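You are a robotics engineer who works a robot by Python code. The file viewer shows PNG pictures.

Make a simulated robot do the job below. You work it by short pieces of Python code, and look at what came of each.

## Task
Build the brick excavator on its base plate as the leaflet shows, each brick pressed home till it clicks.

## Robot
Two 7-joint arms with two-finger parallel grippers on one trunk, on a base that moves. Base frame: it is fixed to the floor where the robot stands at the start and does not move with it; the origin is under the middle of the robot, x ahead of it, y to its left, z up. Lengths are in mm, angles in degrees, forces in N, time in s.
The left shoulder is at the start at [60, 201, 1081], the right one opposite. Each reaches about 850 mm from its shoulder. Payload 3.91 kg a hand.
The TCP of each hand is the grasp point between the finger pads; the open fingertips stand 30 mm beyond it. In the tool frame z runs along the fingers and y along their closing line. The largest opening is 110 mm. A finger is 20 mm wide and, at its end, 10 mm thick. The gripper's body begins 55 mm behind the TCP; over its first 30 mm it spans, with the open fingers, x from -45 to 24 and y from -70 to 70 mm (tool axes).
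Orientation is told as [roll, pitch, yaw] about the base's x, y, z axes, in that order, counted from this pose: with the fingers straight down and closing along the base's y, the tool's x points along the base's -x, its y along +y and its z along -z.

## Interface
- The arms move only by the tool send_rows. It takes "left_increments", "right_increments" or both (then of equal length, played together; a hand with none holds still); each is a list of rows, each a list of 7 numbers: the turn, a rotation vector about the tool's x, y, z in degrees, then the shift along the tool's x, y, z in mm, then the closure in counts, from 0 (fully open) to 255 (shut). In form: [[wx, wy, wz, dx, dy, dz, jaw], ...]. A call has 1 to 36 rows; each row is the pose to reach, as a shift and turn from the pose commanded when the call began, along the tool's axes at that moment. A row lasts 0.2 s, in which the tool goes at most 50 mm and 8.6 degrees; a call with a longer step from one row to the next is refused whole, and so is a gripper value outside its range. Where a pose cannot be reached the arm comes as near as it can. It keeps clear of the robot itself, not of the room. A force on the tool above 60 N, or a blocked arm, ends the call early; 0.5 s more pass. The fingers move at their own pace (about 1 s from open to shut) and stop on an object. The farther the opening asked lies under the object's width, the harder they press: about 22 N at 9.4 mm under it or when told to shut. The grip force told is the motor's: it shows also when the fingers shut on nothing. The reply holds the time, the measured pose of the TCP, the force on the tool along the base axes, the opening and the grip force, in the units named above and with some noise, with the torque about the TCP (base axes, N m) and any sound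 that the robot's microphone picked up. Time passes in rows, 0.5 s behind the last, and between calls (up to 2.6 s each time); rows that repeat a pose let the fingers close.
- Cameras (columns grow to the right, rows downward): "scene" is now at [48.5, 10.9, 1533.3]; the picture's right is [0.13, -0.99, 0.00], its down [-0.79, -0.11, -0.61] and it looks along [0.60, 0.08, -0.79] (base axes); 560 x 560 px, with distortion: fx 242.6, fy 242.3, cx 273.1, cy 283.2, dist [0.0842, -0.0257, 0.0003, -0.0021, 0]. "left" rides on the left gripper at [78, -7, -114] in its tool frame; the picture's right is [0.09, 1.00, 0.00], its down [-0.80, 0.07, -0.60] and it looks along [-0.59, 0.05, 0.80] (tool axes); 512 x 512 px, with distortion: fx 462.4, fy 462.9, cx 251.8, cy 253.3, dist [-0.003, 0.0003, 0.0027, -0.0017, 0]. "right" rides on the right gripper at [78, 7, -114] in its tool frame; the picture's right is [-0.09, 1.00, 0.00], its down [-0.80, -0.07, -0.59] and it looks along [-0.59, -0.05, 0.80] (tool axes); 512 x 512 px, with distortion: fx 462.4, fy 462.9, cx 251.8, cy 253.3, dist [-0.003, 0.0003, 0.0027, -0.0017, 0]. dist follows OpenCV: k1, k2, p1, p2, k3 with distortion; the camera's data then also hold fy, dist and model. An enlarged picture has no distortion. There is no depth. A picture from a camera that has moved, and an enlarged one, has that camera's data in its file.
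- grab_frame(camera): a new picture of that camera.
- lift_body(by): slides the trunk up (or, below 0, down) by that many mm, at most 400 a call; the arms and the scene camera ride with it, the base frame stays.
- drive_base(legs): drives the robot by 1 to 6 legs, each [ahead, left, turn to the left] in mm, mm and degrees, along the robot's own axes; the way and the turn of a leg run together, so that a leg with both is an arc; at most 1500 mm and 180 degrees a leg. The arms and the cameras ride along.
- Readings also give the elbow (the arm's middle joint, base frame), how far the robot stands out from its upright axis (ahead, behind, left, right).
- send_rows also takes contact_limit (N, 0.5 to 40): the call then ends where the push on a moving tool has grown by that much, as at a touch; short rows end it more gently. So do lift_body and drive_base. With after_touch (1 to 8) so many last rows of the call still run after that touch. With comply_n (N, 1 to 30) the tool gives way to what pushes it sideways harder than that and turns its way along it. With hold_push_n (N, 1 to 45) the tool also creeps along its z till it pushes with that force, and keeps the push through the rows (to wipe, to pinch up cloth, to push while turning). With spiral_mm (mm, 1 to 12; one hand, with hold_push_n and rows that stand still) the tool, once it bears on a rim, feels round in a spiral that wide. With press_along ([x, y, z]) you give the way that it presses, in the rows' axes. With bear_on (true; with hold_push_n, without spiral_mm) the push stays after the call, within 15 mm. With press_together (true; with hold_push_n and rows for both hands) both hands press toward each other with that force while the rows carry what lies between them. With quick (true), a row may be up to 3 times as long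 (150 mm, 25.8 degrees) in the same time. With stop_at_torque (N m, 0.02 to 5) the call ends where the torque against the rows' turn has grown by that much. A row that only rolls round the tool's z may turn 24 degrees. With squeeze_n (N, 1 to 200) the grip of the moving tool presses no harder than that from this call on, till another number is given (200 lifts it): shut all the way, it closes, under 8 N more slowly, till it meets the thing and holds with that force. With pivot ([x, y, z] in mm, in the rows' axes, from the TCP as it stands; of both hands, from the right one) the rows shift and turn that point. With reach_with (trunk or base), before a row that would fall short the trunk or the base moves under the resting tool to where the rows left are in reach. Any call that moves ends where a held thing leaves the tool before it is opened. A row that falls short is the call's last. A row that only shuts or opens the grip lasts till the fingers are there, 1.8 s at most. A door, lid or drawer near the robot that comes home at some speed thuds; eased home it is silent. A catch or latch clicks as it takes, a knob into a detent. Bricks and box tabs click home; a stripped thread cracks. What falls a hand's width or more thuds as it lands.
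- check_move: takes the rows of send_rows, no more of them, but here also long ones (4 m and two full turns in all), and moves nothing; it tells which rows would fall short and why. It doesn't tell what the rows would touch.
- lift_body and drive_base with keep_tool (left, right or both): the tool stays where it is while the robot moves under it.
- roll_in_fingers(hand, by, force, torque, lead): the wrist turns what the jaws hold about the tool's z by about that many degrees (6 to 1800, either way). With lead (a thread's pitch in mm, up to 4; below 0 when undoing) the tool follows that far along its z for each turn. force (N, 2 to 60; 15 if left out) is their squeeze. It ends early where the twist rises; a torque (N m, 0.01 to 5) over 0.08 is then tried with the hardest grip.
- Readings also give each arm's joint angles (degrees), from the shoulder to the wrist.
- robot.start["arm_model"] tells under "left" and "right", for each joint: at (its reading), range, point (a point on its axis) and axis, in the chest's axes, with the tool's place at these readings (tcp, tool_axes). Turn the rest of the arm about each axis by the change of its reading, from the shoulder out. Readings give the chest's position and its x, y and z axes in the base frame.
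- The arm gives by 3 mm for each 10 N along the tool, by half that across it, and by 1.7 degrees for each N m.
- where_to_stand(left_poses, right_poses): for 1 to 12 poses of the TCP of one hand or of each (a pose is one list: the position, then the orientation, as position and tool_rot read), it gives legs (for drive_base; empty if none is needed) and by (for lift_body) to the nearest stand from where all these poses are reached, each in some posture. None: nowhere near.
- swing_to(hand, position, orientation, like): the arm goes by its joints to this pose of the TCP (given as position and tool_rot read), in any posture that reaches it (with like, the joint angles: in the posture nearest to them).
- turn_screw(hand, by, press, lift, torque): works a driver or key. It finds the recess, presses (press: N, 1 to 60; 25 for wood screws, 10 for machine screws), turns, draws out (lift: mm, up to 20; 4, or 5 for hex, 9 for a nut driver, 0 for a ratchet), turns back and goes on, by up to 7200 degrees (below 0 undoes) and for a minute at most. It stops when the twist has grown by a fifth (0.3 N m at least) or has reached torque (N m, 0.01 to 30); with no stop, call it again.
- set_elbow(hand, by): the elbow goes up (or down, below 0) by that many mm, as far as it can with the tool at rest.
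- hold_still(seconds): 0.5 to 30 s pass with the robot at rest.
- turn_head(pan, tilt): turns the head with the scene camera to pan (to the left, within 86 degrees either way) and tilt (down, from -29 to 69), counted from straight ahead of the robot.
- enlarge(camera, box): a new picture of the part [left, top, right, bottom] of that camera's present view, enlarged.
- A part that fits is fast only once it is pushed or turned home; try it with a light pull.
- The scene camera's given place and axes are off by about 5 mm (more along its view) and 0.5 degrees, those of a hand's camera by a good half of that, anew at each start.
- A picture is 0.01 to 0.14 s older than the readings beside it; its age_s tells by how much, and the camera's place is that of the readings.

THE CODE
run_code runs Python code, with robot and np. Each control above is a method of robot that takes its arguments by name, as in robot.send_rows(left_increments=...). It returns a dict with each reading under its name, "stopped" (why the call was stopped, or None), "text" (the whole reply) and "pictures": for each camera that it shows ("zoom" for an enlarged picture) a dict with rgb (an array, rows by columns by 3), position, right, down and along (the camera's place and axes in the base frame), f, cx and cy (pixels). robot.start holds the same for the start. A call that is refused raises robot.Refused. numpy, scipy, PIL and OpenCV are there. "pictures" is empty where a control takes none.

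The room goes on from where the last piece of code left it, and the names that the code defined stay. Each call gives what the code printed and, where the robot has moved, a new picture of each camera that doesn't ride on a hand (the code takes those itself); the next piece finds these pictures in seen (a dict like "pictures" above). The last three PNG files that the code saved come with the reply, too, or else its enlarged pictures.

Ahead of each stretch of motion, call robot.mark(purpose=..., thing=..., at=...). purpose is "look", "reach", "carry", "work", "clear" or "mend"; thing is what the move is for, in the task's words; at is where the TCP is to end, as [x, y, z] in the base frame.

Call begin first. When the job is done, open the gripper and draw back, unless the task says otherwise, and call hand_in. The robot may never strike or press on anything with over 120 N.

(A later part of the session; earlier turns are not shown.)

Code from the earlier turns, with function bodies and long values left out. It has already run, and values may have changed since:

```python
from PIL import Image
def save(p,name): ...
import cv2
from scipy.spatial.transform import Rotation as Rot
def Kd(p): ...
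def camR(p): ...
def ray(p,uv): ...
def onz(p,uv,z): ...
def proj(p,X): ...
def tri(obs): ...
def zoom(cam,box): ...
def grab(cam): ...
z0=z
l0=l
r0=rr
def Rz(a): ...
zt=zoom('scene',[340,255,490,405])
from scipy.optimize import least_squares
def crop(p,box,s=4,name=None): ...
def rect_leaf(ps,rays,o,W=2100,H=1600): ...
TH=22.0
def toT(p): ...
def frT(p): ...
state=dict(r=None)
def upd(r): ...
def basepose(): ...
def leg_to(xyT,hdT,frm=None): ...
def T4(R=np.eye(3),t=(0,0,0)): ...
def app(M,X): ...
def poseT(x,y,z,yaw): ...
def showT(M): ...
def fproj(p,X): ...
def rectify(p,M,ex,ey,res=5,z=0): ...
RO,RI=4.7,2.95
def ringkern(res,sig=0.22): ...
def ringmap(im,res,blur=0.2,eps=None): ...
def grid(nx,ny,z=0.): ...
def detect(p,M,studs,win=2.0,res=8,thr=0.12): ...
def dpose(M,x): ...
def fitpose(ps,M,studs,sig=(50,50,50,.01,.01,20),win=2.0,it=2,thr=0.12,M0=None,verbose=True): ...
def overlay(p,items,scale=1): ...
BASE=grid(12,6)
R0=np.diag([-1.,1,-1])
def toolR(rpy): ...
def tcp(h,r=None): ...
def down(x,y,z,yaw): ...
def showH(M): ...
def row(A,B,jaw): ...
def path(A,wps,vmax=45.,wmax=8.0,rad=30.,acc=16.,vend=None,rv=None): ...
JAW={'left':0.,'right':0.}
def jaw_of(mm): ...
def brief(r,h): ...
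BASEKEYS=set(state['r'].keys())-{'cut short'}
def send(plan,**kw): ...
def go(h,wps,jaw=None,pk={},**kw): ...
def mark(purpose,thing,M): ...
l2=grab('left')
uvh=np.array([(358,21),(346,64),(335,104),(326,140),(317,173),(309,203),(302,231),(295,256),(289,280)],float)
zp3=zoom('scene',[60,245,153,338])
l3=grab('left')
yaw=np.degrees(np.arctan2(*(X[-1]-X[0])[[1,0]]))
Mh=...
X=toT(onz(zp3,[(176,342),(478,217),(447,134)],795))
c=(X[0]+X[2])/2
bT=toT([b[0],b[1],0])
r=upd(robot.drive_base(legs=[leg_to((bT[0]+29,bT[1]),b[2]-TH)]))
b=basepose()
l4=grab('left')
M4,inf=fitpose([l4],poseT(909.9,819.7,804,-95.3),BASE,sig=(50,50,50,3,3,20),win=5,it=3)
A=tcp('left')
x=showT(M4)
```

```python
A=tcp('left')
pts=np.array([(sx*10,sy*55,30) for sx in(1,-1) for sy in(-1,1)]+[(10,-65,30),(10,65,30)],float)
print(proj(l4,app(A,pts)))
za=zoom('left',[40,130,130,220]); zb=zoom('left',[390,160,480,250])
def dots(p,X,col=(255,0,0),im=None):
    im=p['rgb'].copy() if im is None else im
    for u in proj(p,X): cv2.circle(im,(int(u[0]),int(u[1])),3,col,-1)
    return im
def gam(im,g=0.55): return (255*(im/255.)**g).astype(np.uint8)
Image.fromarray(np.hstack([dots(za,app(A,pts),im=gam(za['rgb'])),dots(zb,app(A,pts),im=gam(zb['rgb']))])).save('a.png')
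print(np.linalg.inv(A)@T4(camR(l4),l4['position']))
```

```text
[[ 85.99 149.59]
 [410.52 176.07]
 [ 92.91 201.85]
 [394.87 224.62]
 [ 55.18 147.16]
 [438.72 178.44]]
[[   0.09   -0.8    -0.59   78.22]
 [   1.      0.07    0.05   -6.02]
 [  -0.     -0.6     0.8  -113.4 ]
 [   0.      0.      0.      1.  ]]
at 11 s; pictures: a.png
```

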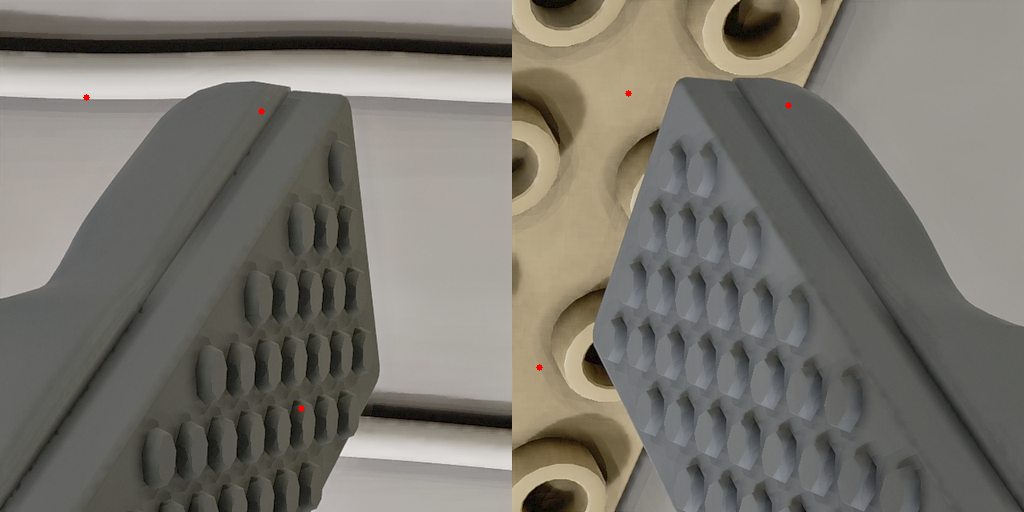

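```python
for i in range(4):
    g=robot.grab_frame(camera='left'); p=g['pictures']['left']; print(p['position'],np.round(p['along'],4).tolist(),[k for k in g if k not in('pictures',)])
print(g['text'])
print(l4['position'],za['position'],zb['position'])
def nomX(h):
    s=1 if h=='left' else -1
    R=np.array([[s*0.0866,0.9962,0],[-0.8011,s*0.0696,-0.5945],[-0.5922,s*0.0516,0.8041]]).T
    U,_,V=np.linalg.svd(R); return T4(U@V,[78,-7*s,-114])
print(np.round(np.linalg.inv(A)@T4(camR(l4),l4['position']),4).tolist())
print(np.round(np.linalg.inv(tcp('left',robot.start))@T4(camR(l0),l0['position']),4).tolist())
print(np.round(np.linalg.inv(tcp('right',robot.start))@T4(camR(r0),r0['position']),4).tolist())
rf=grab('right')
zc=zoom('right',[40,160,130,250]); zd=zoom('right',[390,130,480,220])
Image.fromarray(np.hstack([gam(zc['rgb']),gam(zd['rgb'])])).save('a.png')
```

```text
[ 455.5 1180.7  996.9] [0.261, -0.5315, -0.8059] ['stopped', 'text', 'taken']
[ 455.5 1180.7  996.9] [0.261, -0.5315, -0.8059] ['stopped', 'text', 'taken']
[ 455.5 1180.7  996.9] [0.261, -0.5315, -0.8059] ['stopped', 'text', 'taken']
[ 455.5 1180.7  996.9] [0.261, -0.5315, -0.8059] ['stopped', 'text', 'taken']
taken
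[ 455.5 1180.7  996.9] [ 455.5 1180.7  996.9] [ 455.5 1180.7  996.9]
[[0.088, -0.7998, -0.5938, 78.2201], [0.9961, 0.0704, 0.0529, -6.0193], [-0.0005, -0.5962, 0.8029, -113.4027], [0.0, 0.0, 0.0, 1.0]]
[[0.0866, -0.8011, -0.5922, 77.6], [0.9962, 0.0685, 0.053, -6.697], [-0.0019, -0.5946, 0.804, -112.8885], [0.0, 0.0, 0.0, 1.0]]
[[-0.0856, -0.8012, -0.5922, 78.3083], [0.9963, -0.0685, -0.0514, 5.9637], [0.0006, -0.5945, 0.8041, -113.2635], [0.0, 0.0, 0.0, 1.0]]
at 11 s; pictures: a.png
```

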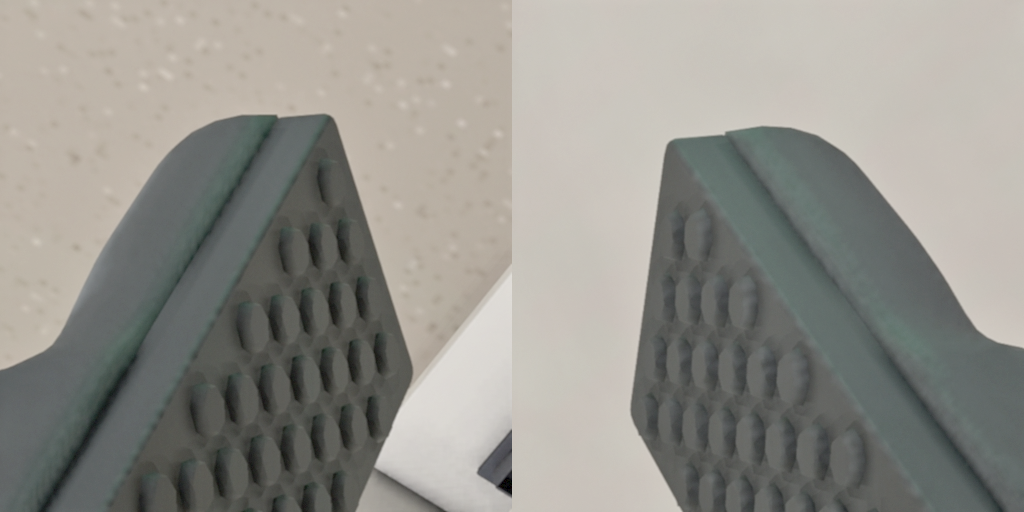

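```python
def camT(p): return T4(camR(p),p['position'])
def vec2T(x): return T4(Rot.from_rotvec(np.radians(x[3:6])).as_matrix(),x[:3])
def T2vec(M): return np.r_[M[:3,3],Rot.from_matrix(M[:3,:3]).as_rotvec(degrees=True)]
XS={'left':[np.linalg.inv(A)@camT(l4),np.linalg.inv(tcp('left',robot.start))@camT(l0)],'right':[np.linalg.inv(tcp('right',robot.start))@camT(r0),np.linalg.inv(tcp('right'))@camT(rf)]}
def meanT(Ms): return T4(Rot.from_matrix([M[:3,:3] for M in Ms]).mean().as_matrix(),np.mean([M[:3,3] for M in Ms],0))
Fy=np.diag([1,-1,1,1.]); Fx=np.diag([-1,1,1,1.])
def nominal():
    Xl=meanT(XS['left']+[Fy@M@Fx for M in XS['right']]); return {'left':Xl,'right':Fy@Xl@Fx}
XN=nominal(); print(XN['left'])
def withpose(p,M):
    q=dict(p); q['position']=M[:3,3]; q['right'],q['down'],q['along']=M[:3,0],M[:3,1],M[:3,2]; return q
TIPS={'left':[(za,(349,93),1,-1),(za,(381,374),-1,-1),(zb,(165,78),1,1),(zb,(81,330),-1,1)],
      'right':[(zc,(332,112),1,-1),(zc,(414,372),-1,-1),(zd,(155,139),1,1),(zd,(117,411),-1,1)]}
def tipres(h,Xc,g):
    return np.concatenate([(fproj(withpose(p,Xc),np.array([sx*g[0],sy*g[1],g[2]]))-u)/16.5 for p,u,sx,sy in TIPS[h]])
def f(x):
    g=x[12:15]; o=[]
    for i,h in enumerate(('left','right')):
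        o+=[tipres(h,XN[h]@vec2T(x[6*i:6*i+6]),g)/0.15,x[6*i:6*i+6]/[2,2,3,.3,.3,.3]]
    return np.concatenate(o+[(g-[10,55,30])/[1,.3,.3]])
s=least_squares(f,np.r_[np.zeros(12),10,55,30]); print(s.x,s.fun)
E={'left':vec2T(s.x[:6]),'right':vec2T(s.x[6:12])}
for h in E: print(h,(XN[h]@E[h])[:3,3])
def fix(p,h): return withpose(p,camT(p)@E[h])
M4,inf=fitpose([fix(l4,'left')],M4,BASE,sig=(50,50,50,3,3,20),win=6,it=3)
```

```text
[[   0.09   -0.8    -0.59   78.14]
 [   1.      0.07    0.05   -6.83]
 [  -0.     -0.6     0.8  -112.66]
 [   0.      0.      0.      1.  ]]
[-2.8   2.23 -2.83 -0.14 -0.12 -0.14 -1.79  0.16 -2.48  0.02 -0.07  0.12  9.42 54.82 30.07] [ 0.07  0.85 -0.19 -0.69  0.48 -1.06 -0.5   0.99 -1.4   1.12 -0.94 -0.46 -0.4  -0.46 -0.07  0.53 -0.09 -0.73 -0.26 -0.27  0.37  0.46 -0.89  0.08
 -0.83  0.07 -0.22  0.39 -0.58 -0.59  0.25]
left [  77.79   -9.62 -116.26]
right [  79.64    5.17 -114.75]
fit [907.74 818.55 809.14   0.02  -0.09 -95.19] n 53 rms 0.03 med 0.02 score 0.59
at 11 s; pictures: none, as the robot has not moved
```

```python
l4f=fix(l4,'left')
W_=onz(l4f,[(235,95),(228,148),(215,223),(210,260)],800)
print(app(np.linalg.inv(M4),W_))
```

```text
[[-37.04 -52.35  -9.06]
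 [-12.4  -52.19  -9.1 ]
 [ 29.43 -53.48  -9.16]
 [ 53.62 -53.47  -9.2 ]]
at 11 s; pictures: none, as the robot has not moved
```

```python
def tcpc(h):
    "TCP pose from the (noise-free) camera pose"
    p=grab(h); M=camT(p)@np.linalg.inv(XN[h])
    return M,p
def logX(h):
    p=grab(h); XS[h].append(np.linalg.inv(tcp(h))@camT(p)); return p
gp=toT(app(M4,[6,0,0])); yaw=showT(M4)[5]
G=down(gp[0],gp[1],852,yaw)
mark('reach','base plate',down(gp[0],gp[1],828,yaw))
r=go('left',[down(gp[0]-2,gp[1]+1,872,yaw),G],pk=dict(vmax=25,acc=10))
l5=logX('left'); save(l5,'a.png')
M5,inf=fitpose([fix(l5,'left')],M4,BASE,sig=(50,50,50,3,3,20),win=4,it=3)
print(showH(tcpc('left')[0])); print(T2vec(np.linalg.inv(tcpc('left')[0])@M5@T4(R0)))
```

```text
left t 12.3 [907.13 810.93 850.2   -0.1   -0.1  -95.2 ] F [ 0.67 -0.49  0.4 ] open 109.9 grip 0.1 q [43.2, 65.7, -0.5, 25.9, -14.4, 74.8, -92.0] stopped: None {"left joints allow a turn about the tool's z of": [80.0, -270.0]}
fit [906.46 818.46 808.8   -0.06  -0.16 -95.08] n 48 rms 0.02 med 0.01 score 0.55
[907.26 811.98 852.84  -0.13  -0.08 -95.05]
[ 6.45 -1.27 44.03 -0.07 -0.07  0.03]
at 12 s; pictures: scene, a.png
```

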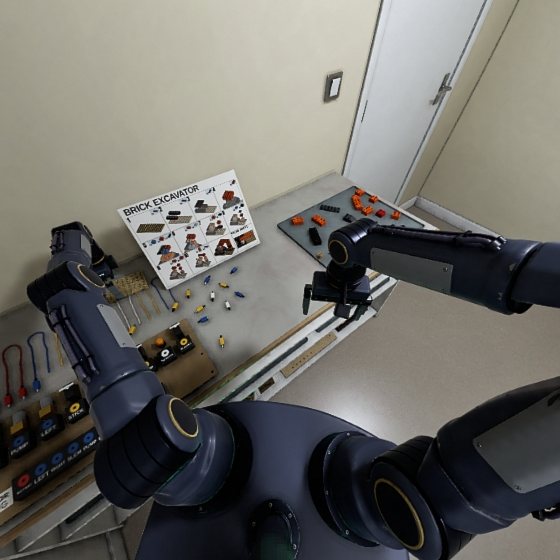

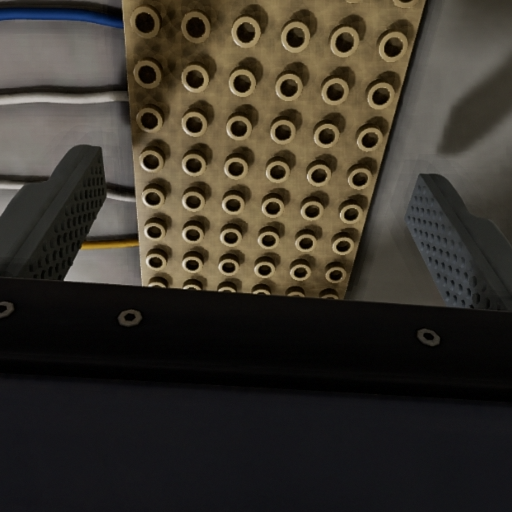

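```python
XN={'left':T4(XN['left'][:3,:3],[78,-7,-114]),'right':T4(XN['right'][:3,:3],[78,7,-114])}
s=least_squares(f,np.r_[np.zeros(12),10,55,30]); E={'left':vec2T(s.x[:6]),'right':vec2T(s.x[6:12])}
tcp_read=tcp
def tcp(h,r=None):
    if r is not None: return tcp_read(h,r)
    return tcpc(h)[0]
def brief(r,h):
    print(h,'t',r['clock'],showH(tcp(h)),'F',np.array(r[h+'_ft_force'])@Rz(TH),'M',np.array(r[h+'_moment'])@Rz(TH),'open',r[h+'_opening'],'grip',r[h+'_grip_force'],'q',r[h+'_joint angles'],'stopped:',r['stopped'],{k:v for k,v in r.items() if k not in BASEKEYS and 'allow a turn' not in k})
M5,inf=fitpose([fix(l5,'left')],M5,BASE,sig=(50,50,50,3,3,20),win=2,it=2)
gp=toT(app(M5,[6,0,0])); yaw=showT(M5)[5]; z0_=showH(tcp('left'))[2]; print(gp,z0_)
zs=[z0_-5,z0_-10,z0_-15,z0_-19]+list(np.arange(z0_-21.5,z0_-33,-1.5))
r=send({'left':([down(gp[0],gp[1],z,yaw) for z in zs],0)},contact_limit=3)
print(r['text'])
l6=logX('left'); save(l6,'a.png')
M6,inf=fitpose([fix(l6,'left')],M5,BASE,sig=(50,50,50,3,3,20),win=3,it=2)
print(T2vec(np.linalg.inv(tcp('left'))@M6@T4(R0)))
```

```text
fit [906.63 818.69 807.67  -0.05  -0.11 -95.08] n 48 rms 0.02 med 0.01 score 0.55
[906.1  812.71 807.68] 851.4959580701588
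left t 14.3 [907.02 813.93 828.73   0.01  -0.1  -95.09] F [-0.98 -0.03  1.3 ] M [ 0.05 -0.02  0.03] open 109.7 grip 0.1 q [43.8, 67.4, -0.5, 26.0, -14.4, 72.8, -92.0] stopped: stopped in row 7 (left hand): the force on the tool changed by as much as was asked; the commanded pose now lies on the row's line, as far along as the tool got {'stopped in row 7 (left hand)': "the force on the tool changed by as much as was asked; the commanded pose now lies on the row's line, as far along as the tool got"}
clock: 14.3
left_position: [535.7, 1094.0, 829.8]
left_tool_rot: [0.0, -0.1, -73.2]
left_ft_force: [-0.9, -0.4, 1.3]
left_moment: [0.05, 0.0, 0.03]
left_opening: 109.7
left_grip_force: 0.1
left_joint angles: [43.8, 67.4, -0.5, 26.0, -14.4, 72.8, -92.0]
left_elbow: [252.3, 998.0, 1132.7]
right_position: [122.0, 470.5, 1050.8]
right_tool_rot: [-0.1, 0.1, -22.5]
right_ft_force: [0.0, -0.1, -0.2]
right_moment: [0.01, -0.01, 0.01]
right_opening: 110.0
right_grip_force: 0.0
right_joint angles: [-26.6, 18.2, 2.5, 110.8, -20.6, 62.7, 40.4]
right_elbow: [-143.0, 387.5, 1398.8]
left joints allow a turn about the tool's z of: [80.0, -270.0]
trunk travel left (down, up): [-525.0, 65.0]
robot x, y, heading: [-179.8, 692.4, -22.5]
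stands out: [572.0, 287.0, 728.0, 336.0]
chest position: [-181.0, 692.2, 1081.6]
chest axes: [[0.924, -0.3824, -0.0018], [0.3824, 0.924, -0.0011], [0.0021, 0.0003, 1.0]]
head pan, tilt: [7.6, 52.5]
stopped in row 7 (left hand): the force on the tool changed by as much as was asked; the commanded pose now lies on the row's line, as far along as the tool got
fit [907.61 819.23 806.23  -0.03  -0.18 -95.2 ] n 36 rms 0.03 med 0.02 score 0.59
[ 5.37  0.11 22.49  0.05 -0.08  0.11]
at 14 s; pictures: scene, a.png
```

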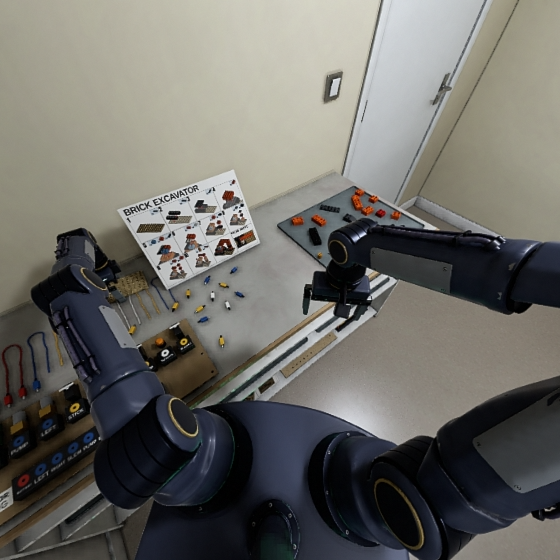

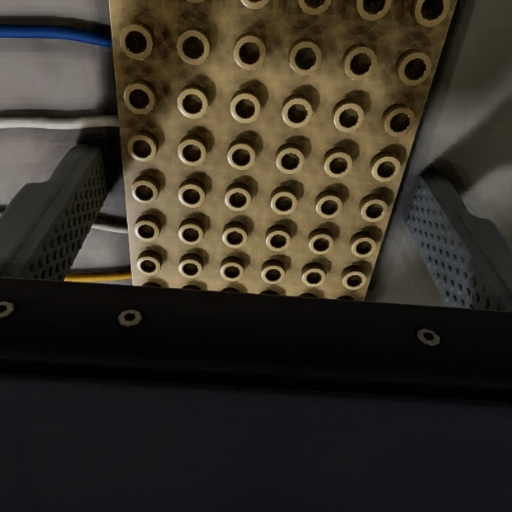

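```python
def rel(h,rows,**kw):
    r=upd(robot.send_rows(**{h+'_increments':[[float(v) for v in q] for q in rows]},**kw)); JAW[h]=rows[-1][6]; brief(r,h); return r
j=jaw_of(80)
r=rel('left',[[0,0,0,0,0,-0.9,jaw_of(103)],[0,0,0,0,0,-0.9,j]])
l7=logX('left'); save(l7,'a.png')
M7,inf=fitpose([fix(l7,'left')],M6,BASE,sig=(50,50,50,3,3,20),win=3,it=2)
print(T2vec(np.linalg.inv(tcp('left'))@M7@T4(R0)))
zz=zoom('left',[70,120,190,240]); z2=zoom('left',[330,150,450,270])
Image.fromarray(np.hstack([gam(zz['rgb']),gam(z2['rgb'])])).save('b.png')
```

```text
left t 16.0 [906.23 811.51 829.87  -0.11  -0.06 -95.13] F [-0.91 -0.39  1.9 ] M [ 0.   -0.04 -0.01] open 94.9 grip 22.1 q [43.7, 67.0, -0.6, 26.8, -14.4, 72.5, -91.9] stopped: None {}
fit [906.71 817.79 806.33  -0.05  -0.15 -95.25] n 36 rms 0.02 med 0.02 score 0.59
[ 6.32 -0.04 23.54 -0.06 -0.09  0.12]
at 16 s; pictures: scene, a.png, b.png
```

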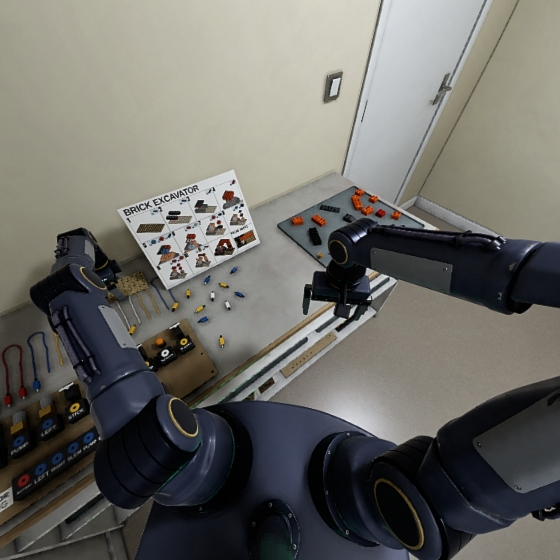

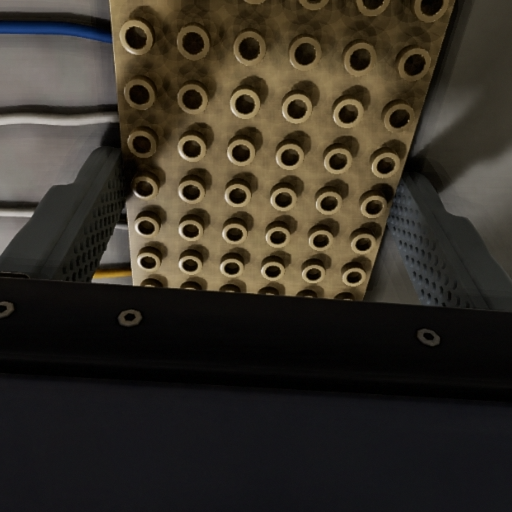

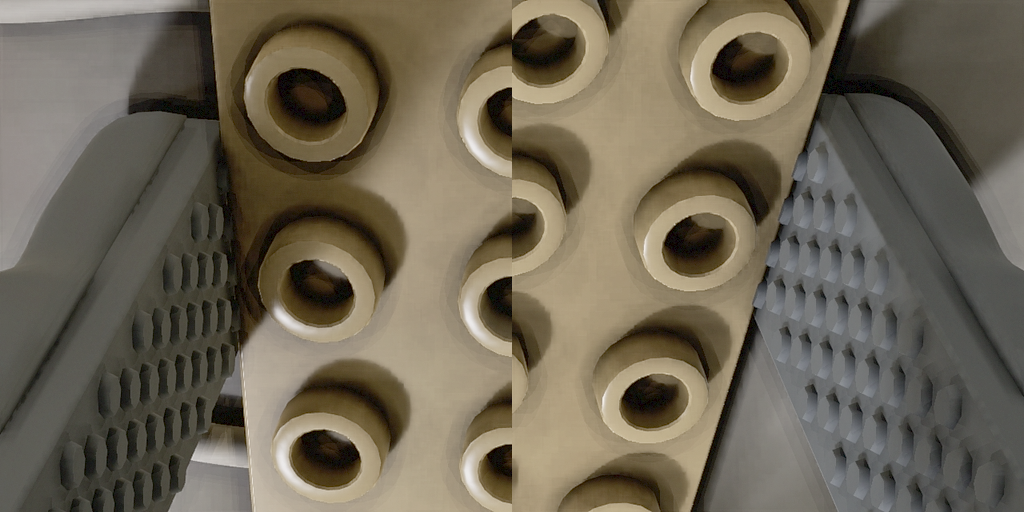

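```python
# name: (nx,ny,height, two pixel points along the long axis (stud-top centre line), picture)
BR={
 'blackA':(6,2,19.2,(157,345),(187,407),z0),'blackB':(6,2,19.2,(147,202),(125,252),z0),
 'dplateA':(6,2,6.4,(363,294),(400,247),z0),'dplateB':(6,2,6.4,(270,121),(310,150),z0),
 'o24A':(4,2,19.2,(218,243),(226,277),z0),'o24B':(4,2,19.2,(198,151),(206,180),z0),
 'o23A':(3,2,19.2,(117,143),(141,144),z0),'o23B':(3,2,19.2,(404,185),(429,182),z0),
 'o26':(6,2,19.2,(393,158),(414,114),z0),
 'o22A':(2,2,19.2,(269,354),(279,364),z0),'o22B':(2,2,19.2,(443,99),(455,98),z0),'o22C':(2,2,19.2,(474,142),(486,141),z0),
 'o22D':(2,2,19.2,(455,370),(477,376),zt),
 'blue':(2,2,19.2,(243,313),(257,313),z0),'white':(2,2,6.4,(293,309),(307,309),z0),'gray':(2,2,6.4,(141,318),(153,313),z0),
 'black22':(2,2,19.2,(95,367),(105,375),z0),'red':(2,2,19.2,(449,213),(462,210),z0),
 'gslope':(2,2,19.2,(312,183),(316,192),z0),'bslope':(4,1,19.2,(331,378),(391,422),zt),'round':(1,1,19.2,(80,310),(82,310),z0)}
for k,(nx,ny,hh,a,b,p) in BR.items():
    X=toT(onz(p,[a,b],795+hh+4)); print(k,X.mean(0).round(),round(np.degrees(np.arctan2(*(X[1]-X[0])[[1,0]]))),round(np.linalg.norm(X[1]-X[0])))
save(zoom('scene',[265,175,415,325]),'a.png')
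save(zoom('scene',[150,250,300,400]),'b.png')
```

```text
blackA [478.  32. 818.] -166 76
blackB [670.  42. 818.] 154 71
dplateA [ 557. -201.  805.] -48 75
dplateB [ 777. -152.  805.] -149 70
o24A [602. -39. 818.] -180 46
o24B [742. -41. 818.] -178 47
o23A [798.  36. 818.] -108 28
o23B [ 654. -271.  818.] -95 29
o26 [ 731. -280.  818.] -36 79
o22A [471. -66. 818.] -152 15
o22B [ 778. -353.  818.] -97 15
o22C [ 699. -364.  818.] -98 14
o22D [ 554. -340.  818.] -80 16
blue [529. -54. 818.] -104 14
white [ 530. -106.  805.] -104 14
gray [561.  47. 805.] -76 13
black22 [500.  97. 818.] -143 14
red [ 604. -299.  818.] -88 15
gslope [ 677. -157.  818.] -176 14
bslope [ 491. -268.  818.] -108 48
round [575. 109. 818.] -104 2
at 16 s; pictures: a.png, b.png
```

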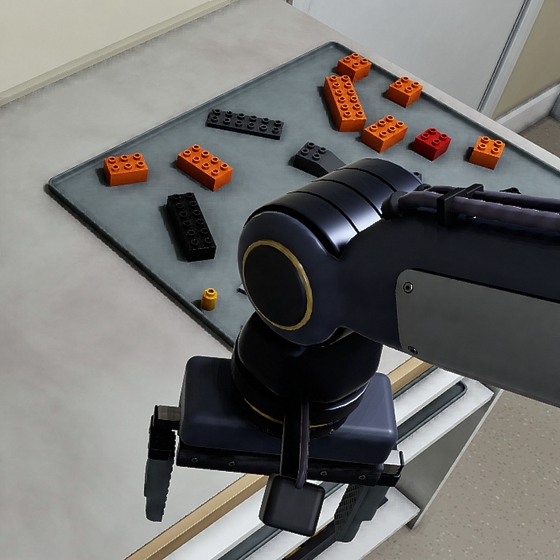

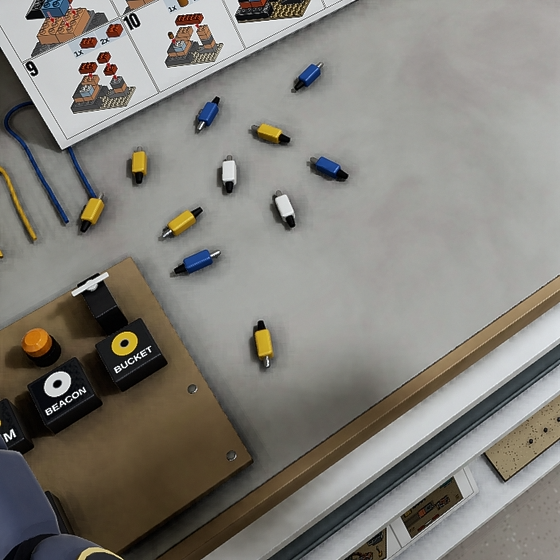

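```python
x=showH(tcp('left'))
mark('carry','base plate',down(520,255,830,-90))
r=go('left',[down(x[0]-3,x[1],880,x[5]),down(750,805,950,x[5]),down(600,650,965,x[5])],pk=dict(vmax=40,acc=9,rad=40))
l8=logX('left'); save(l8,'a.png')
M8,inf=fitpose([fix(l8,'left')],tcp('left')@vec2T([6.3,0,23.5,0,0,0])@T4(R0),BASE,sig=(50,50,50,5,5,20),win=3,it=2)
print(T2vec(np.linalg.inv(tcp('left'))@M8@T4(R0)))
```

```text
left t 19.8 [599.88 650.86 966.14  -0.04  -0.03 -94.97] F [-0.   -0.54 -0.3 ] M [-0.04  0.05 -0.02] open 94.9 grip 21.7 q [12.5, 18.7, 0.0, 110.2, -26.1, 49.5, -46.2] stopped: None {}
fit [600.39 657.18 942.6   -0.01  -0.08 -95.08] n 36 rms 0.03 med 0.02 score 0.57
[ 6.35 -0.03 23.54 -0.02 -0.05  0.1 ]
at 20 s; pictures: scene, a.png
```

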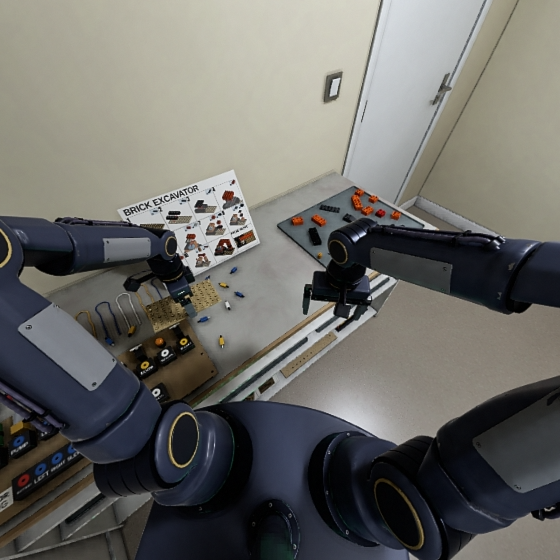

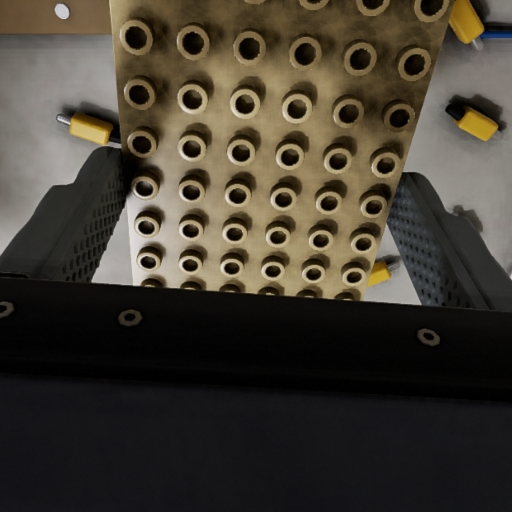

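```python
mark('carry','base plate',down(520,255,830,-90))
r=upd(robot.drive_base(legs=[leg_to((72,30),30)]))
brief(r,'left'); brief(r,'right'); b=basepose(); print(toT([b[0],b[1],0]),b[2]-TH)
```

```text
left t 23.9 [260.87 499.22 965.5   -0.16  -0.08 -21.19] F [ 0.32 -0.02 -0.7 ] M [-0.04 -0.03 -0.02] open 94.9 grip 21.9 q [12.6, 18.7, 0.0, 110.2, -26.1, 49.4, -46.4] stopped: None {'cut short': 'leg 1'}
right t 23.9 [ 424.47  130.   1049.59   -0.06    0.16   29.26] F [-0.34 -0.3   0.3 ] M [-0.01  0.01  0.01] open 110.0 grip 0.1 q [-26.5, 18.2, 2.5, 110.8, -20.6, 62.7, 40.4] stopped: None {'cut short': 'leg 1'}
[60.06 27.18  0.  ] 29.4
at 24 s; pictures: scene
```

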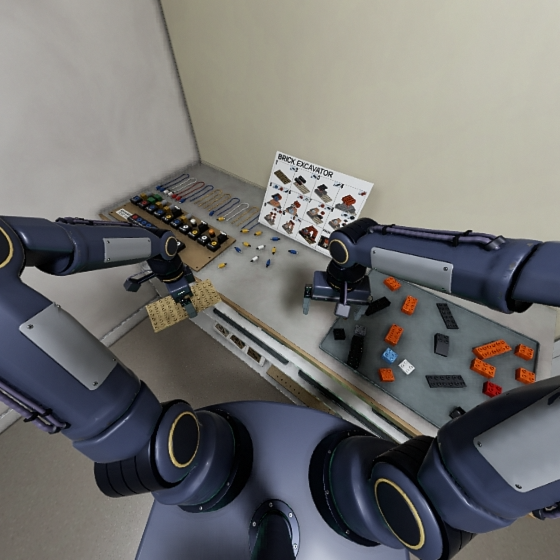

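```python
def search(p,M,studs,rng=20,ryaw=12,res=3,step=1.0):
    e=int(np.linalg.norm(studs[:,:2],axis=1).max()+rng+12)
    S=ringmap(rectify(p,M,e,e,res),res,blur=0.3); S=cv2.GaussianBlur(S,(0,0),0.25*res); n=e*res; w=int(rng*res); best=(-9,)
    for a in np.arange(-ryaw,ryaw+.01,step):
        q=studs@Rz(a).T; acc=0
        for s_ in q:
            ix=int(round(n+s_[0]*res)); iy=int(round(n-s_[1]*res)); acc=acc+S[iy-w:iy+w+1,ix-w:ix+w+1]
        iy,ix=np.unravel_index(acc.argmax(),acc.shape)
        if acc[iy,ix]>best[0]: best=(acc[iy,ix],a,(ix-w)/res,-(iy-w)/res)
    return M@T4(Rz(best[1]),[best[2],best[3],0]),best[0]/len(studs)
def zoom_on(cam,p,X,margin=6,minw=40):
    u=fproj(p,np.array(X,float).reshape(-1,3)); c=(u.min(0)+u.max(0))/2; w=max((u.max(0)-u.min(0)).max()+2*margin,minw); N=p['rgb'].shape[0]
    w=min(w,N); l=np.clip(c-w/2,0,N-w)
    return zoom(cam,[round(l[0]),round(l[1]),round(l[0])+int(w),round(l[1])+int(w)])
s4=grab('scene'); SC={}; tiles=[]
for k,(nx,ny,hh,a,b,p) in BR.items():
    X=toT(onz(p,[a,b],790+hh+4.5)); c=X.mean(0); yaw=np.degrees(np.arctan2(*(X[1]-X[0])[[1,0]])); M=poseT(*c,yaw); st=grid(nx,ny)
    zz=zoom_on('scene',s4,app(M,st),margin=10,minw=50)
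    M,sc=search(zz,M,st,rng=14,ryaw=10 if nx>2 else 25)
    print(k,'%.2f'%sc,end=' ')
    M,inf=fitpose([zz],M,st,sig=(50,50,30 if nx*ny>=6 else .01,.01,.01,20 if nx>1 else .01),win=1.5)
    SC[k]=M; tiles.append(cv2.resize(overlay(dict(zz,rgb=gam(zz['rgb'],.7)),[(M,st,(0,255,0))]),(280,280),interpolation=cv2.INTER_AREA))
while len(tiles)%6: tiles.append(tiles[0]*0)
Image.fromarray(np.vstack([np.hstack(tiles[i:i+6]) for i in range(0,len(tiles),6)])).save('a.png')
```

```text
blackA 0.43 fit [ 484.95   33.48  822.61    0.      0.   -165.55] n 12 rms 0.04 med 0.04 score 0.49
blackB 0.33 fit [676.61  47.34 825.57   0.     0.   153.09] n 10 rms 0.05 med 0.04 score 0.50
dplateA 0.39 fit [ 558.69 -199.65  815.39    0.     -0.    -51.26] n 12 rms 0.06 med 0.05 score 0.56
dplateB 0.40 fit [ 785.35 -150.64  813.03    0.     -0.   -145.41] n 12 rms 0.06 med 0.06 score 0.56
o24A 0.47 fit [606.77 -38.12 825.42   0.     0.   179.9 ] n 8 rms 0.04 med 0.03 score 0.57
o24B 0.43 fit [ 745.24  -39.72  827.06    0.      0.   -177.15] n 8 rms 0.05 med 0.04 score 0.58
o23A 0.50 fit [ 804.61   40.22  823.49    0.     -0.   -114.73] n 6 rms 0.06 med 0.06 score 0.56
o23B 0.45 fit [ 655.24 -268.13  827.76    0.     -0.    -89.33] n 6 rms 0.07 med 0.07 score 0.57
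o26 0.35 fit [ 727.48 -276.15  831.78   -0.     -0.    -35.3 ] n 12 rms 0.09 med 0.07 score 0.57
o22A 0.50 fit [ 477.47  -66.37  813.7     0.      0.   -142.18] n 4 rms 0.13 med 0.13 score 0.58
o22B 0.47 fit [ 793.36 -359.54  813.7     0.     -0.    -91.75] n 4 rms 0.28 med 0.21 score 0.58
o22C 0.49 fit [ 711.95 -370.03  813.7     0.     -0.    -84.38] n 4 rms 0.30 med 0.27 score 0.58
o22D 0.06 no studs
blue 0.50 fit [538.43 -54.01 813.7    0.    -0.   -99.56] n 4 rms 0.13 med 0.10 score 0.56
white 0.40 fit [ 540.38 -105.8   800.9     0.     -0.   -107.84] n 4 rms 0.14 med 0.09 score 0.49
gray 0.52 fit [569.92  50.34 800.9    0.    -0.   -72.86] n 4 rms 0.10 med 0.09 score 0.62
black22 0.43 fit [ 511.54   99.06  813.7     0.      0.   -141.75] n 4 rms 0.10 med 0.11 score 0.48
red 0.44 fit [ 615.19 -305.71  813.7     0.     -0.    -85.78] n 4 rms 0.25 med 0.18 score 0.52
gslope 0.46 fit [ 688.07 -161.74  813.7     0.      0.   -165.12] n 4 rms 0.21 med 0.19 score 0.56
bslope 0.12 fit [ 495.   -270.83  813.7    -0.      0.   -110.43] n 1 rms 0.00 med 0.00 score 0.45
round 0.21 fit [ 579.52  109.77  813.7     0.      0.   -129.39] n 1 rms 0.00 med 0.00 score 0.21
at 24 s; pictures: a.png
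```

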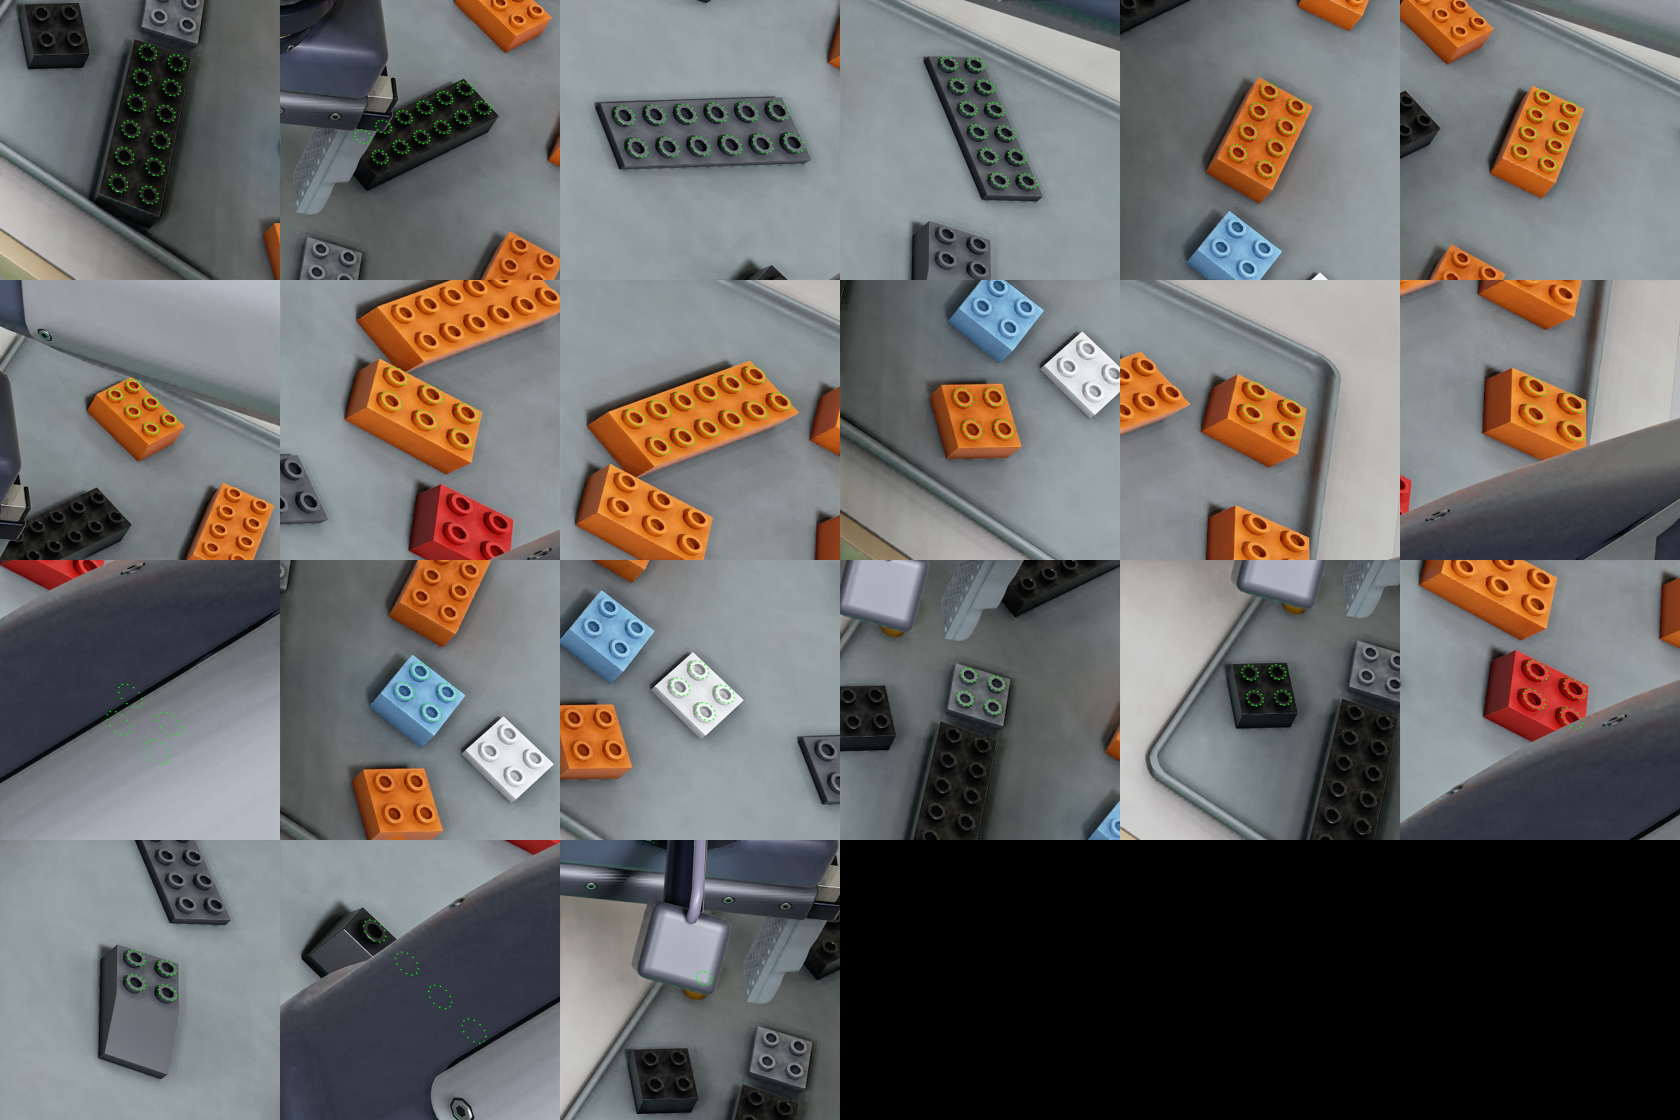

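```python
def reproj_z(M,p,z):
    u=fproj(p,M[:3,3]); return T4(M[:3,:3],onz(p,u,z))
SC['blackB']=SC['blackB']@T4(t=[0,0,0])
zz=zoom_on('scene',s4,app(SC['blackB'],grid(8,2)),margin=5,minw=50)
save(dict(rgb=overlay(dict(zz,rgb=gam(zz['rgb'],.6)),[(SC['blackB'],grid(6,2),(0,255,0))])),'b.png')
for k in SC: SC[k]=reproj_z(SC[k],s4,801+BR[k][2]+4.5)
x=showT(SC['blackA']); print(x)
pl=path(tcp('left'),[down(490,290,915,-85),down(520,249,848,-90)],vmax=40,acc=10,rad=40)
pr=path(tcp('right'),[down(x[0]-3,x[1]+3,930,x[5]+180),down(x[0],x[1],882,x[5]+180)],vmax=30,acc=10)
print(len(pl),len(pr))
mark('carry','base plate',down(520,249,830,-90))
r=send({'left':(pl,JAW['left']),'right':(pr,jaw_of(48))})
l9=logX('left'); r9=logX('right'); Image.fromarray(np.hstack([l9['rgb'],r9['rgb']])).save('a.png')
```

```text
[ 483.81   33.56  824.7     0.      0.   -165.55]
14 10
left t 27.9 [518.65 249.99 845.5   -0.     0.07 -89.76] F [ 0.5   0.44 -1.2 ] M [-0.   -0.01  0.  ] open 94.9 grip 21.8 q [-15.5, 65.4, 14.7, 79.3, -41.6, 52.6, -65.8] stopped: None {}
right t 27.9 [485.18  33.45 880.57   0.27   0.07  14.36] F [-0.24  0.21 -0.4 ] M [-0.02 -0.   -0.02] open 48.0 grip 0.1 q [-10.4, 31.8, -11.7, 123.3, -29.6, 28.6, 41.6] stopped: None {}
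at 28 s; pictures: scene, b.png, a.png
```

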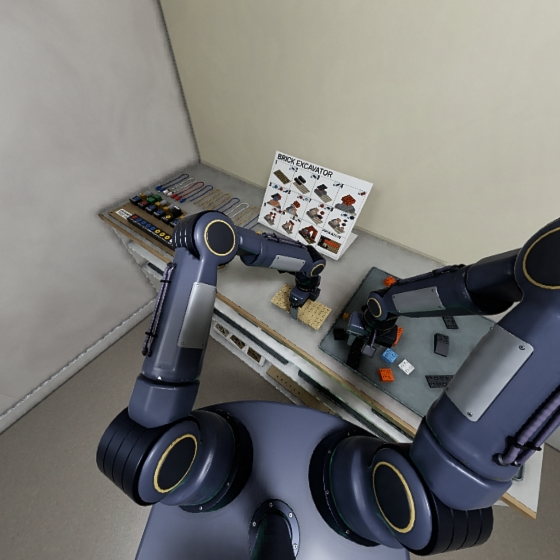

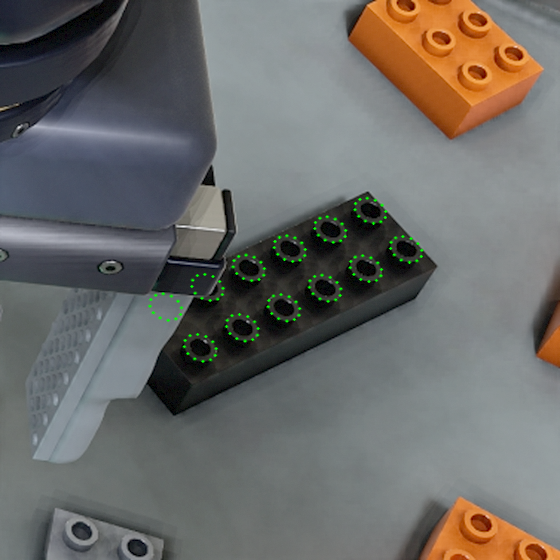

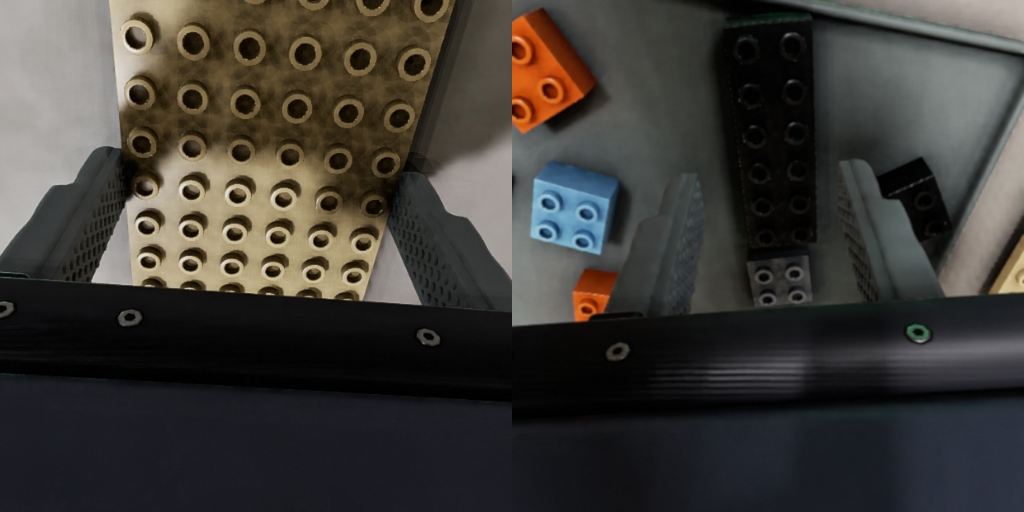

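```python
j=JAW['left']
r=rel('left',[[0,0,0,0,0,z,j] for z in (4,8,11,13,14.5,16,17.5,19,20.5,22)],contact_limit=3)
if r['stopped']:
    mark('clear','base plate',down(400,470,990,-30))
    r=rel('left',[[0,0,0,0,0,0,0]])
l10=logX('left'); save(l10,'a.png')
```

```text
left t 30.0 [519.37 248.79 831.7   -0.06   0.07 -89.75] F [ 0.26  0.11 -0.1 ] M [-0.04  0.01 -0.01] open 94.9 grip 21.7 q [-15.4, 67.2, 14.1, 78.8, -42.2, 51.2, -65.6] stopped: stopped in row 8 (left hand): the force on the tool changed by as much as was asked; the commanded pose now lies on the row's line, as far along as the tool got {'stopped in row 8 (left hand)': "the force on the tool changed by as much as was asked; the commanded pose now lies on the row's line, as far along as the tool got"}
left t 30.7 [520.41 250.96 830.89   0.05   0.02 -89.73] F [ 0.22  0.02 -0.5 ] M [ 0.   -0.02  0.  ] open 109.7 grip 0.1 q [-15.4, 67.3, 14.1, 78.6, -42.1, 51.4, -65.8] stopped: None {'left_mean force': [0.09, -0.22, -0.21], 'right_mean force': [-0.03, 0.02, 0.02]}
at 31 s; pictures: scene, a.png
```

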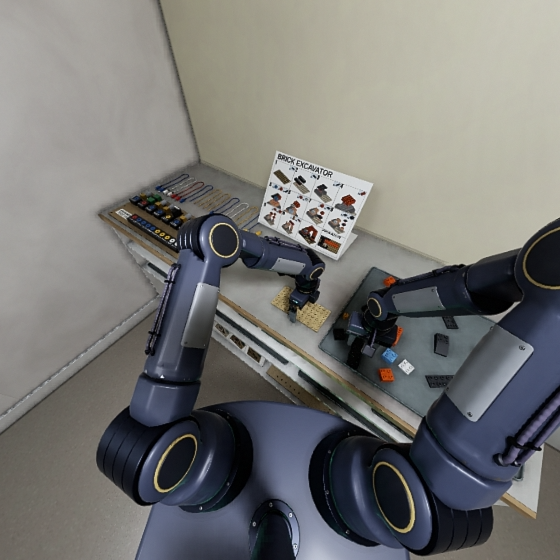

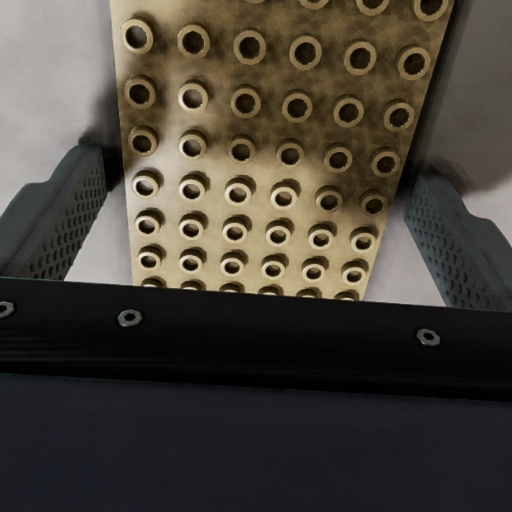

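```python
def toolpose(p,h,M): return np.linalg.inv(camT(p)@np.linalg.inv(XN[h]))@M@T4(R0)
MP,inf=fitpose([fix(l10,'left')],tcp('left')@vec2T([6.3,0,23.5,0,0,0])@T4(R0),BASE,sig=(50,50,50,5,5,20),win=3,it=2)
print(T2vec(toolpose(l10,'left',MP)))
zz=fix(zoom('left',[200,170,285,255]),'left')
im=gam(zz['rgb']).copy(); a=np.linspace(0,2*np.pi,40)
for s_ in BASE:
    for dz,col in ((0,(0,255,0)),(-3.2,(255,0,0)),(-4.5,(0,0,255))):
        for u in fproj(zz,app(MP,s_+np.c_[RO*np.cos(a),RO*np.sin(a),0*a+dz])):
            if 0<u.min() and u.max()<512: cv2.circle(im,(int(u[0]+.5),int(u[1]+.5)),1,col,-1)
Image.fromarray(cv2.resize(im,None,fx=2,fy=2)).save('a.png')
r9f=fix(r9,'right'); st=grid(6,2)
zz=fix(zoom_on('right',r9f,app(SC['blackA'],st),margin=25),'right')
M,sc=search(zz,SC['blackA'],st,rng=7,ryaw=3); print(sc)
MB,inf=fitpose([zz],M,st,sig=(50,50,30,.3,.3,20),win=2,it=3)
print(T2vec(toolpose(r9,'right',MB@T4(Rz(180)))))
Image.fromarray(overlay(dict(zz,rgb=gam(zz['rgb'],.5)),[(MB,st,(0,255,0))],2)).save('b.png')
```

```text
fit [520.41 257.46 807.01  -0.02   0.11 -89.83] n 42 rms 0.05 med 0.03 score 0.48
[ 6.5   0.01 23.88  0.07  0.1   0.1 ]
0.39343464
fit [ 483.01   36.69  822.89    0.1     0.03 -165.84] n 12 rms 0.05 med 0.03 score 0.43
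[ 1.23  3.41 57.69  0.38 -0.11  0.2 ]
at 31 s; pictures: a.png, b.png
```

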